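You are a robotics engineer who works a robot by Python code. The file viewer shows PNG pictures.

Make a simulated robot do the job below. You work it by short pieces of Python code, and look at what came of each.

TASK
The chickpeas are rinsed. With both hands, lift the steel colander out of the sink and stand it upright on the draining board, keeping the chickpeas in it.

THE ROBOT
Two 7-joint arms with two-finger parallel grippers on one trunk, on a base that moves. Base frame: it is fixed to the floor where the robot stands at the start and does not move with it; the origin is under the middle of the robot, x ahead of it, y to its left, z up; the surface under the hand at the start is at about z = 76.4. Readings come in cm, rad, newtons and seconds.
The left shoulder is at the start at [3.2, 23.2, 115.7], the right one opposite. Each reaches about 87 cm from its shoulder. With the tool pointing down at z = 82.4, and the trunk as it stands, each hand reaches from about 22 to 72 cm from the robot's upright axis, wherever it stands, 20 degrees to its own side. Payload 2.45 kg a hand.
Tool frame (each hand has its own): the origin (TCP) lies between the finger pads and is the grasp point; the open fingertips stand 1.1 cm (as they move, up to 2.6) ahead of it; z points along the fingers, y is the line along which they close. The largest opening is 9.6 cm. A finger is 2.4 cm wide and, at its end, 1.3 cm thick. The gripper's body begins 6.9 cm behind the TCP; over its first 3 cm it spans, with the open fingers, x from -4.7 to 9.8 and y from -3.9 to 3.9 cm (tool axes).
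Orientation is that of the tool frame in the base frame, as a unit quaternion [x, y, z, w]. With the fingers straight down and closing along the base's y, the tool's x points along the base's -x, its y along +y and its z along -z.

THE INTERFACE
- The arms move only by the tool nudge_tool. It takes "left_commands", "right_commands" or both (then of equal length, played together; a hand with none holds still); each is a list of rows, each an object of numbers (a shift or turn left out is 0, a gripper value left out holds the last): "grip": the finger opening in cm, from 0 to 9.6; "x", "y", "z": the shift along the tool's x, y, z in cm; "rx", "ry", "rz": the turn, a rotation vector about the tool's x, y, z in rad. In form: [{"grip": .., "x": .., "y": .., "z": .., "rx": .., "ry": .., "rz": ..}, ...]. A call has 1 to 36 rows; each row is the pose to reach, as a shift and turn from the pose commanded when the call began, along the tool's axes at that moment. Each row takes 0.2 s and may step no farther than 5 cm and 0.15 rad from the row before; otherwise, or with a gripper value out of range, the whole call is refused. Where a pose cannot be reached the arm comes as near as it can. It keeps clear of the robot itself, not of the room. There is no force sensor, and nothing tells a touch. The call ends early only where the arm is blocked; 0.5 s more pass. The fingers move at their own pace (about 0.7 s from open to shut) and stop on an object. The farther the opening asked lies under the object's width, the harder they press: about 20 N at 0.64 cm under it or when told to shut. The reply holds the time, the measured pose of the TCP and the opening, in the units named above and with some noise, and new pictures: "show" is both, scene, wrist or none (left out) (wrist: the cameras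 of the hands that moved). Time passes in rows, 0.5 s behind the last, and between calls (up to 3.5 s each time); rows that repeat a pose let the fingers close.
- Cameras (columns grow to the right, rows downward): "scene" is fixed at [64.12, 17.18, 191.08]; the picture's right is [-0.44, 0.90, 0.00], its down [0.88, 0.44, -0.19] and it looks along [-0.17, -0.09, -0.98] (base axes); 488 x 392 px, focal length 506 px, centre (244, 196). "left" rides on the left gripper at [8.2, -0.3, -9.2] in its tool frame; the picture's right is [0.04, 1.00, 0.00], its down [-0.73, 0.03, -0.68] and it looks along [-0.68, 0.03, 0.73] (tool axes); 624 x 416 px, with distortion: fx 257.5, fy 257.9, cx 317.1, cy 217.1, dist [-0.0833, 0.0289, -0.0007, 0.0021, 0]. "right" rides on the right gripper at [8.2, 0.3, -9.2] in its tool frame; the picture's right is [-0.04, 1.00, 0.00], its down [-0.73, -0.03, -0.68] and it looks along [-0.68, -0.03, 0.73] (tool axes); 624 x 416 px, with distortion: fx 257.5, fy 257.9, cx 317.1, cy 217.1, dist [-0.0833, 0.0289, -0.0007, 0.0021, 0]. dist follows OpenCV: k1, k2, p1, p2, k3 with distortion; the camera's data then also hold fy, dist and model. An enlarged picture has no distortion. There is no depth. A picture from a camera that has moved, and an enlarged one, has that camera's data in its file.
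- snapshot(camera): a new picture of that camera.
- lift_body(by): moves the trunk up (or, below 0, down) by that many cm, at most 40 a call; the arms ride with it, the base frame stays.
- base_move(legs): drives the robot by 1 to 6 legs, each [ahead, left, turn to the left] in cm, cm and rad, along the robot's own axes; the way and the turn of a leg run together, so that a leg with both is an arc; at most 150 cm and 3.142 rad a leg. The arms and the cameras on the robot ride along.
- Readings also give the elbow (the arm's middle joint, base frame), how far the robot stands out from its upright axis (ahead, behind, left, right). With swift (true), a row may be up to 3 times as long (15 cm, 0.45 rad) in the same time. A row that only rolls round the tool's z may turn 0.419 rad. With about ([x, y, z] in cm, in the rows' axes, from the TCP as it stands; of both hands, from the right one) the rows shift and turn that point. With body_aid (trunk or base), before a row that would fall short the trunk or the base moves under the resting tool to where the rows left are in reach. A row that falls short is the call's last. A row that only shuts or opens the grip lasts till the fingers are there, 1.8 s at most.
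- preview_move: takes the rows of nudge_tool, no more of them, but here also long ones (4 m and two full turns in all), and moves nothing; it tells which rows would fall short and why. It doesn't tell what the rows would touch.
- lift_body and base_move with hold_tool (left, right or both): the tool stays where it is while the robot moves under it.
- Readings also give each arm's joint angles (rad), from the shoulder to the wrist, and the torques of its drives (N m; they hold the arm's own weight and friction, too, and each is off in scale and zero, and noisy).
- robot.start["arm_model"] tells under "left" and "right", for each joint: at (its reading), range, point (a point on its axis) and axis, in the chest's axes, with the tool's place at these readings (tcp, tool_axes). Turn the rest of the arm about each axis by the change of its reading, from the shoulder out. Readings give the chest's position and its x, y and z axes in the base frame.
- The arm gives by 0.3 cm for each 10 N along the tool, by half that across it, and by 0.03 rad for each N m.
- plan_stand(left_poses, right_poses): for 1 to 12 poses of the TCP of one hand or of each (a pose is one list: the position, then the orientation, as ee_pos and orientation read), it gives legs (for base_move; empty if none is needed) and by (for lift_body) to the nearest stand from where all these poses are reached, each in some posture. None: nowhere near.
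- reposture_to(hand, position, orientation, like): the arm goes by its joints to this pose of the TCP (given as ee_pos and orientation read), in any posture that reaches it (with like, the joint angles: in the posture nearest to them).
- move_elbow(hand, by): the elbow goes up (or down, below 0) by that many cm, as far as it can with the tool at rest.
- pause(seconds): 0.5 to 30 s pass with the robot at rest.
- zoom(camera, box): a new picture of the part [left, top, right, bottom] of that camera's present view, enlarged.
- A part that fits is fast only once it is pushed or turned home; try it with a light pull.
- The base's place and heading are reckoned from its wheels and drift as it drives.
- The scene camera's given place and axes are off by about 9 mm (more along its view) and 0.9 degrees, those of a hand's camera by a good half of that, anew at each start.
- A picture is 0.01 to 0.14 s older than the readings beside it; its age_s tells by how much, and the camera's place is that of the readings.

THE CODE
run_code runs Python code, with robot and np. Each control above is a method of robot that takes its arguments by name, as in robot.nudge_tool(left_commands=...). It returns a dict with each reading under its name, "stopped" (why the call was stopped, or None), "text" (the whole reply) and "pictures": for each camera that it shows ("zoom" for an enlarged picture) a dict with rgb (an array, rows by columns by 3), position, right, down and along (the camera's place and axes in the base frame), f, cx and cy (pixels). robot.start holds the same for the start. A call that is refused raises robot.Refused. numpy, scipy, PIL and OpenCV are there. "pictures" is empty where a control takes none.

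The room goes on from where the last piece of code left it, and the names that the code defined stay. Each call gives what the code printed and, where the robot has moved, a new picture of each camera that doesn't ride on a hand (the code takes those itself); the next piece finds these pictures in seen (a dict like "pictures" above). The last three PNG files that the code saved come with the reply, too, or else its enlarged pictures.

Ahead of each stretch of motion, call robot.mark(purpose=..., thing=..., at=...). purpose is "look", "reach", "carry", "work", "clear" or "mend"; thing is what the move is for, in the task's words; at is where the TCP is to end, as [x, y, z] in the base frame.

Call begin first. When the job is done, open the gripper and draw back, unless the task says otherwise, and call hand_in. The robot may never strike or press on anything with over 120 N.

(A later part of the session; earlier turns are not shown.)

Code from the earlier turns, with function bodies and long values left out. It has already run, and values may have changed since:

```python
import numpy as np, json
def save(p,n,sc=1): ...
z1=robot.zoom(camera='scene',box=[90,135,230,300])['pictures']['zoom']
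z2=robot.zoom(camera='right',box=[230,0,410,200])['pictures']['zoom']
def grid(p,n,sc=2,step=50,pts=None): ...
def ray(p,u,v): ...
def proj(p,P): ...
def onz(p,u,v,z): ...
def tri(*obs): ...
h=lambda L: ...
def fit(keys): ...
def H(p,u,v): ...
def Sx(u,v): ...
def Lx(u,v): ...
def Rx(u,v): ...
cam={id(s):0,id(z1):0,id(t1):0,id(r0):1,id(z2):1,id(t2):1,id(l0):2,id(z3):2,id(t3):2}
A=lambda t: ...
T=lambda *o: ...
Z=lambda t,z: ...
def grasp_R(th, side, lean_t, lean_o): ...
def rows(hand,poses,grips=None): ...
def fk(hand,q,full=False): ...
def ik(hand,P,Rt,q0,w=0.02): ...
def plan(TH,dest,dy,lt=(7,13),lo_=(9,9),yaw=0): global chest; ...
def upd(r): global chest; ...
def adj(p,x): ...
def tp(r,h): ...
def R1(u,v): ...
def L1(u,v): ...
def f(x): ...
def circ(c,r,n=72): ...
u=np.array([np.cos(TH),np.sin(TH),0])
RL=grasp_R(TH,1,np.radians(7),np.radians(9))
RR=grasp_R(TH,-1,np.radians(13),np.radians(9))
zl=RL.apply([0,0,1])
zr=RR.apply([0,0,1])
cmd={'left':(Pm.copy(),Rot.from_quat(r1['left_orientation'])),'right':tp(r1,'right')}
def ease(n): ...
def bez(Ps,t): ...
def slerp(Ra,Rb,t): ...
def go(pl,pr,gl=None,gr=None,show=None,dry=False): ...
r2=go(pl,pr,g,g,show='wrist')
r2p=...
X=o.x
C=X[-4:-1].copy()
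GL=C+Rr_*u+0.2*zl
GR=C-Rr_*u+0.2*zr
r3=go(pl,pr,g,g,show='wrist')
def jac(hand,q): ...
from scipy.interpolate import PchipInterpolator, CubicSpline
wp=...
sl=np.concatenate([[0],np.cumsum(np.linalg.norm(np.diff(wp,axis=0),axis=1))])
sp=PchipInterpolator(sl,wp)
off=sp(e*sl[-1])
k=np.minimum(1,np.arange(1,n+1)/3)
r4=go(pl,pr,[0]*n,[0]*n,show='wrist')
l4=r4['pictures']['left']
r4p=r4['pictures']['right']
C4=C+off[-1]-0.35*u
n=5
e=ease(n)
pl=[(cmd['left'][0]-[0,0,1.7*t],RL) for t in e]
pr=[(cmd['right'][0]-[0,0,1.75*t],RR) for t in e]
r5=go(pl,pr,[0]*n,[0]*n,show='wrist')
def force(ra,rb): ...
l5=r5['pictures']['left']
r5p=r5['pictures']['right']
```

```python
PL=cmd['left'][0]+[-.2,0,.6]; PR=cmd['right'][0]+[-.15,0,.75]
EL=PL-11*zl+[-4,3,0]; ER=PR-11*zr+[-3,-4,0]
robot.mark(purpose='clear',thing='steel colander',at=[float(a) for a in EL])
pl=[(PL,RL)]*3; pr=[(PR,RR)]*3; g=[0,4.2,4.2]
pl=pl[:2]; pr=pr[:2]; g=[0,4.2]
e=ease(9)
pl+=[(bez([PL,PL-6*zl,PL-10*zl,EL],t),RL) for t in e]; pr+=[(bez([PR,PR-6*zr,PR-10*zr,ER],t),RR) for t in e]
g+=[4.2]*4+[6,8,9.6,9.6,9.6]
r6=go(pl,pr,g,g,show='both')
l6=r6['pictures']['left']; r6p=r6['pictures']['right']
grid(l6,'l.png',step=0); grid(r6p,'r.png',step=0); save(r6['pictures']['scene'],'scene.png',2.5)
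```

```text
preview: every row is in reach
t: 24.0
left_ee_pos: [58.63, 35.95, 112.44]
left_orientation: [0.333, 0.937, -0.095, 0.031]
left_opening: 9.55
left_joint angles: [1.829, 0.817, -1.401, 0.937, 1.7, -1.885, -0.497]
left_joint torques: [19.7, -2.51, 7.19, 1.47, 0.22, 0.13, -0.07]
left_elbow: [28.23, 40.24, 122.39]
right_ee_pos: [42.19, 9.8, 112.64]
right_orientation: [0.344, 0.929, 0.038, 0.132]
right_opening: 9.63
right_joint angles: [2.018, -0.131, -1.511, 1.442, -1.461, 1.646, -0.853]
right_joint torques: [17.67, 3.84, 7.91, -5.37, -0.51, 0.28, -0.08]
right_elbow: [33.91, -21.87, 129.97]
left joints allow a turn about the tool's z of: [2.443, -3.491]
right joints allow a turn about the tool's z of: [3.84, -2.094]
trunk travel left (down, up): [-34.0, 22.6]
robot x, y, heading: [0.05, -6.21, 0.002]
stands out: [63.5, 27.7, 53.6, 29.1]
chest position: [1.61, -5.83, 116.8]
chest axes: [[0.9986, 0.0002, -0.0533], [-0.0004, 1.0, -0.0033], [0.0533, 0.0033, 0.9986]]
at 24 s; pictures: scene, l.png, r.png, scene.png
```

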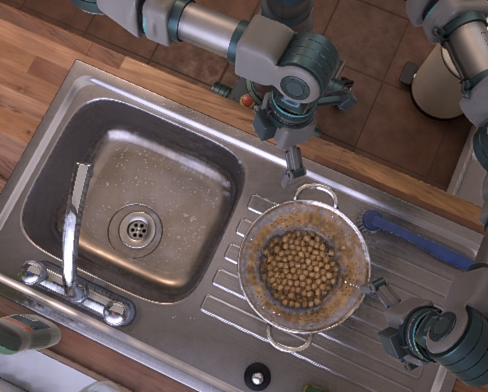

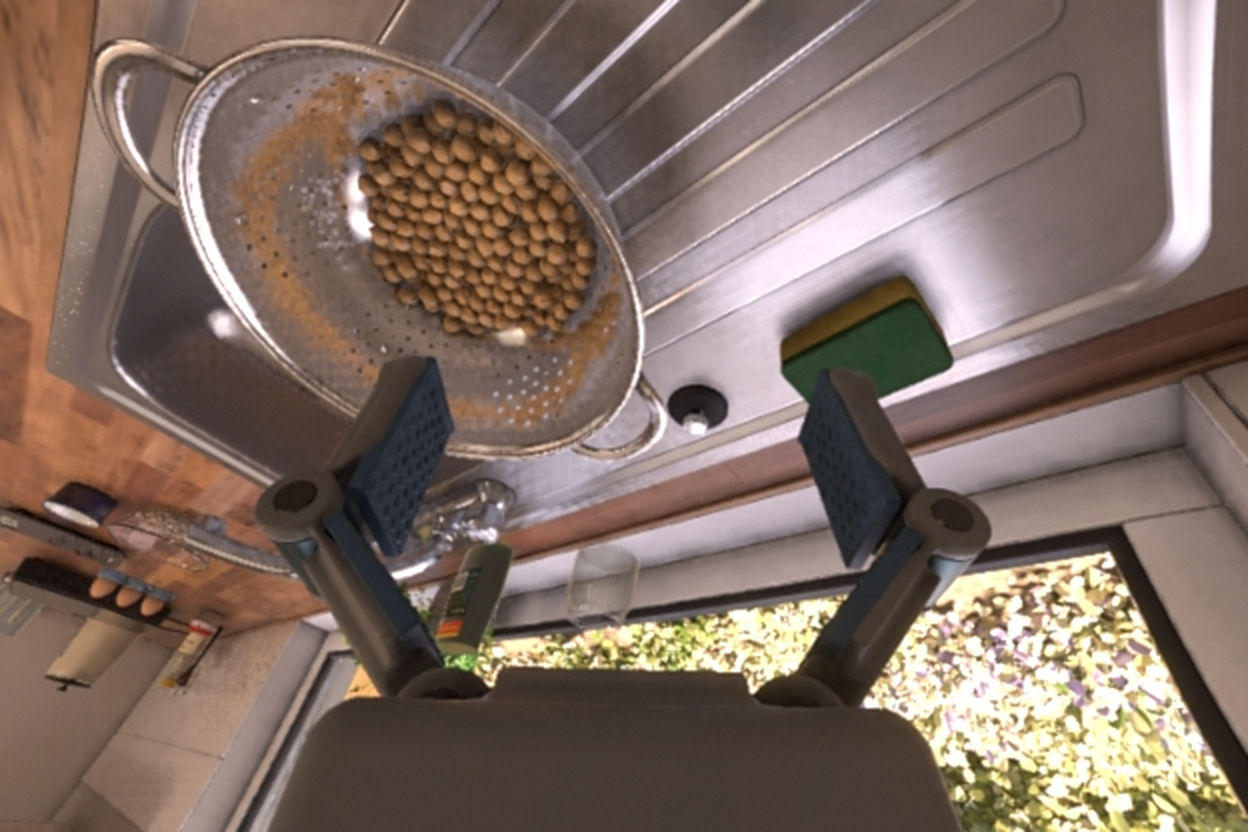

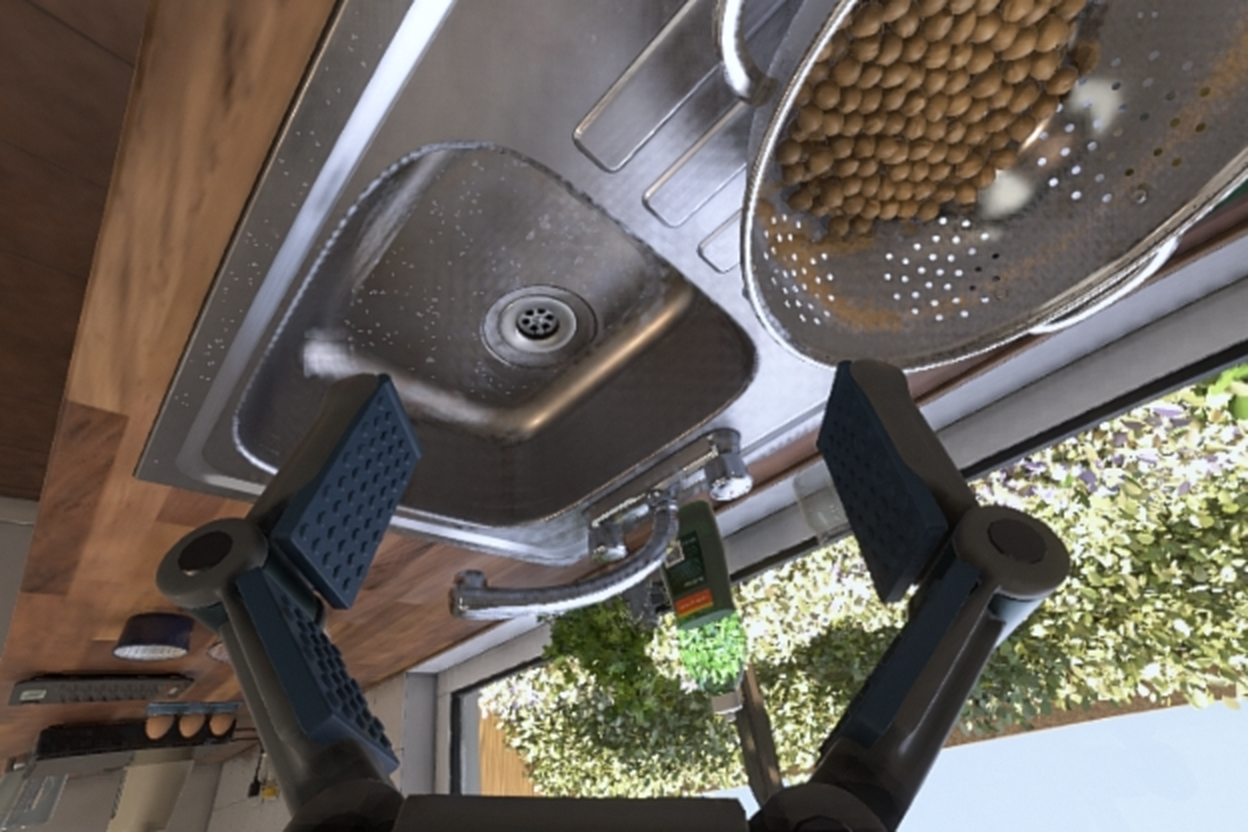

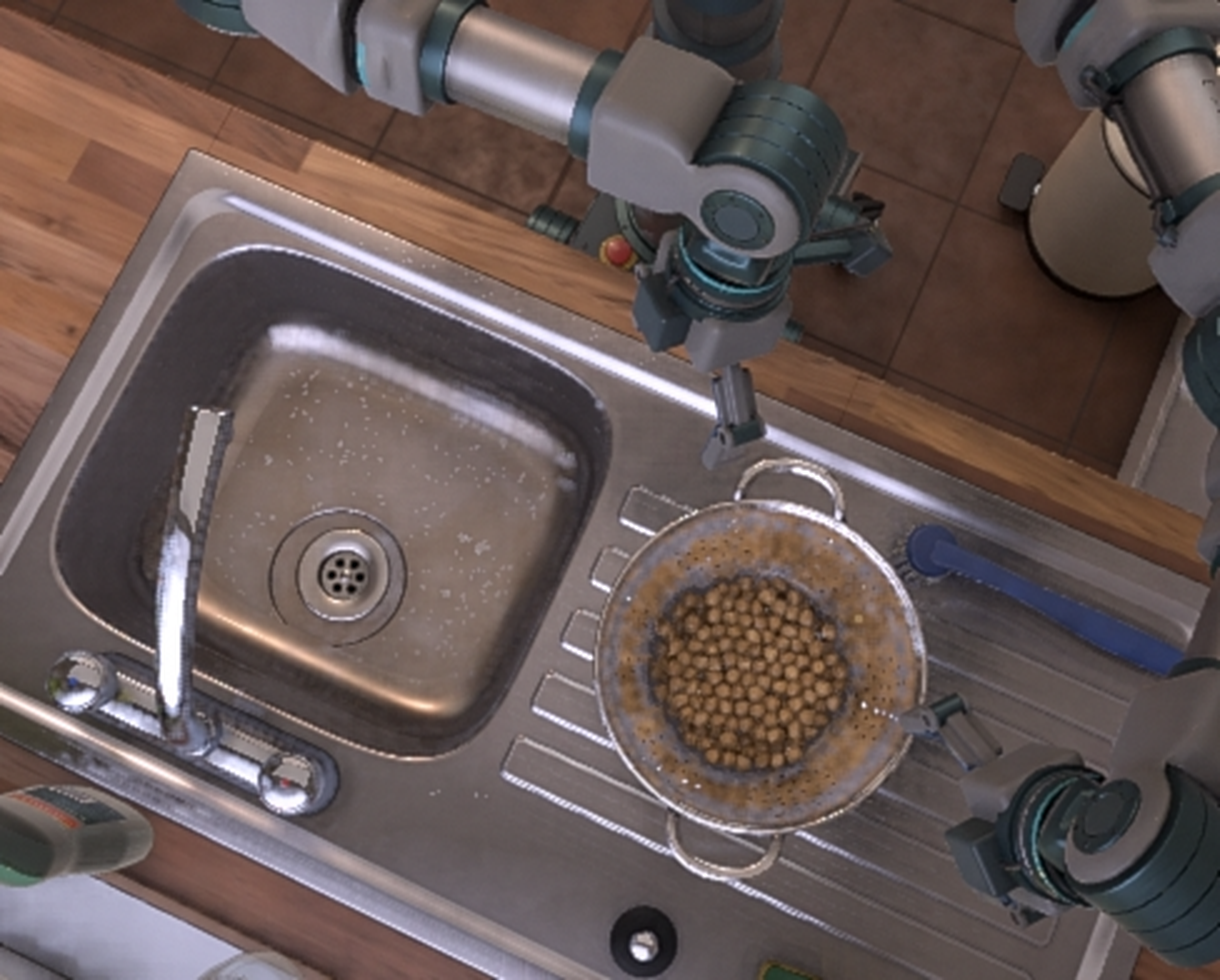

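Request:
hand_in()

```text
Handed in.
```

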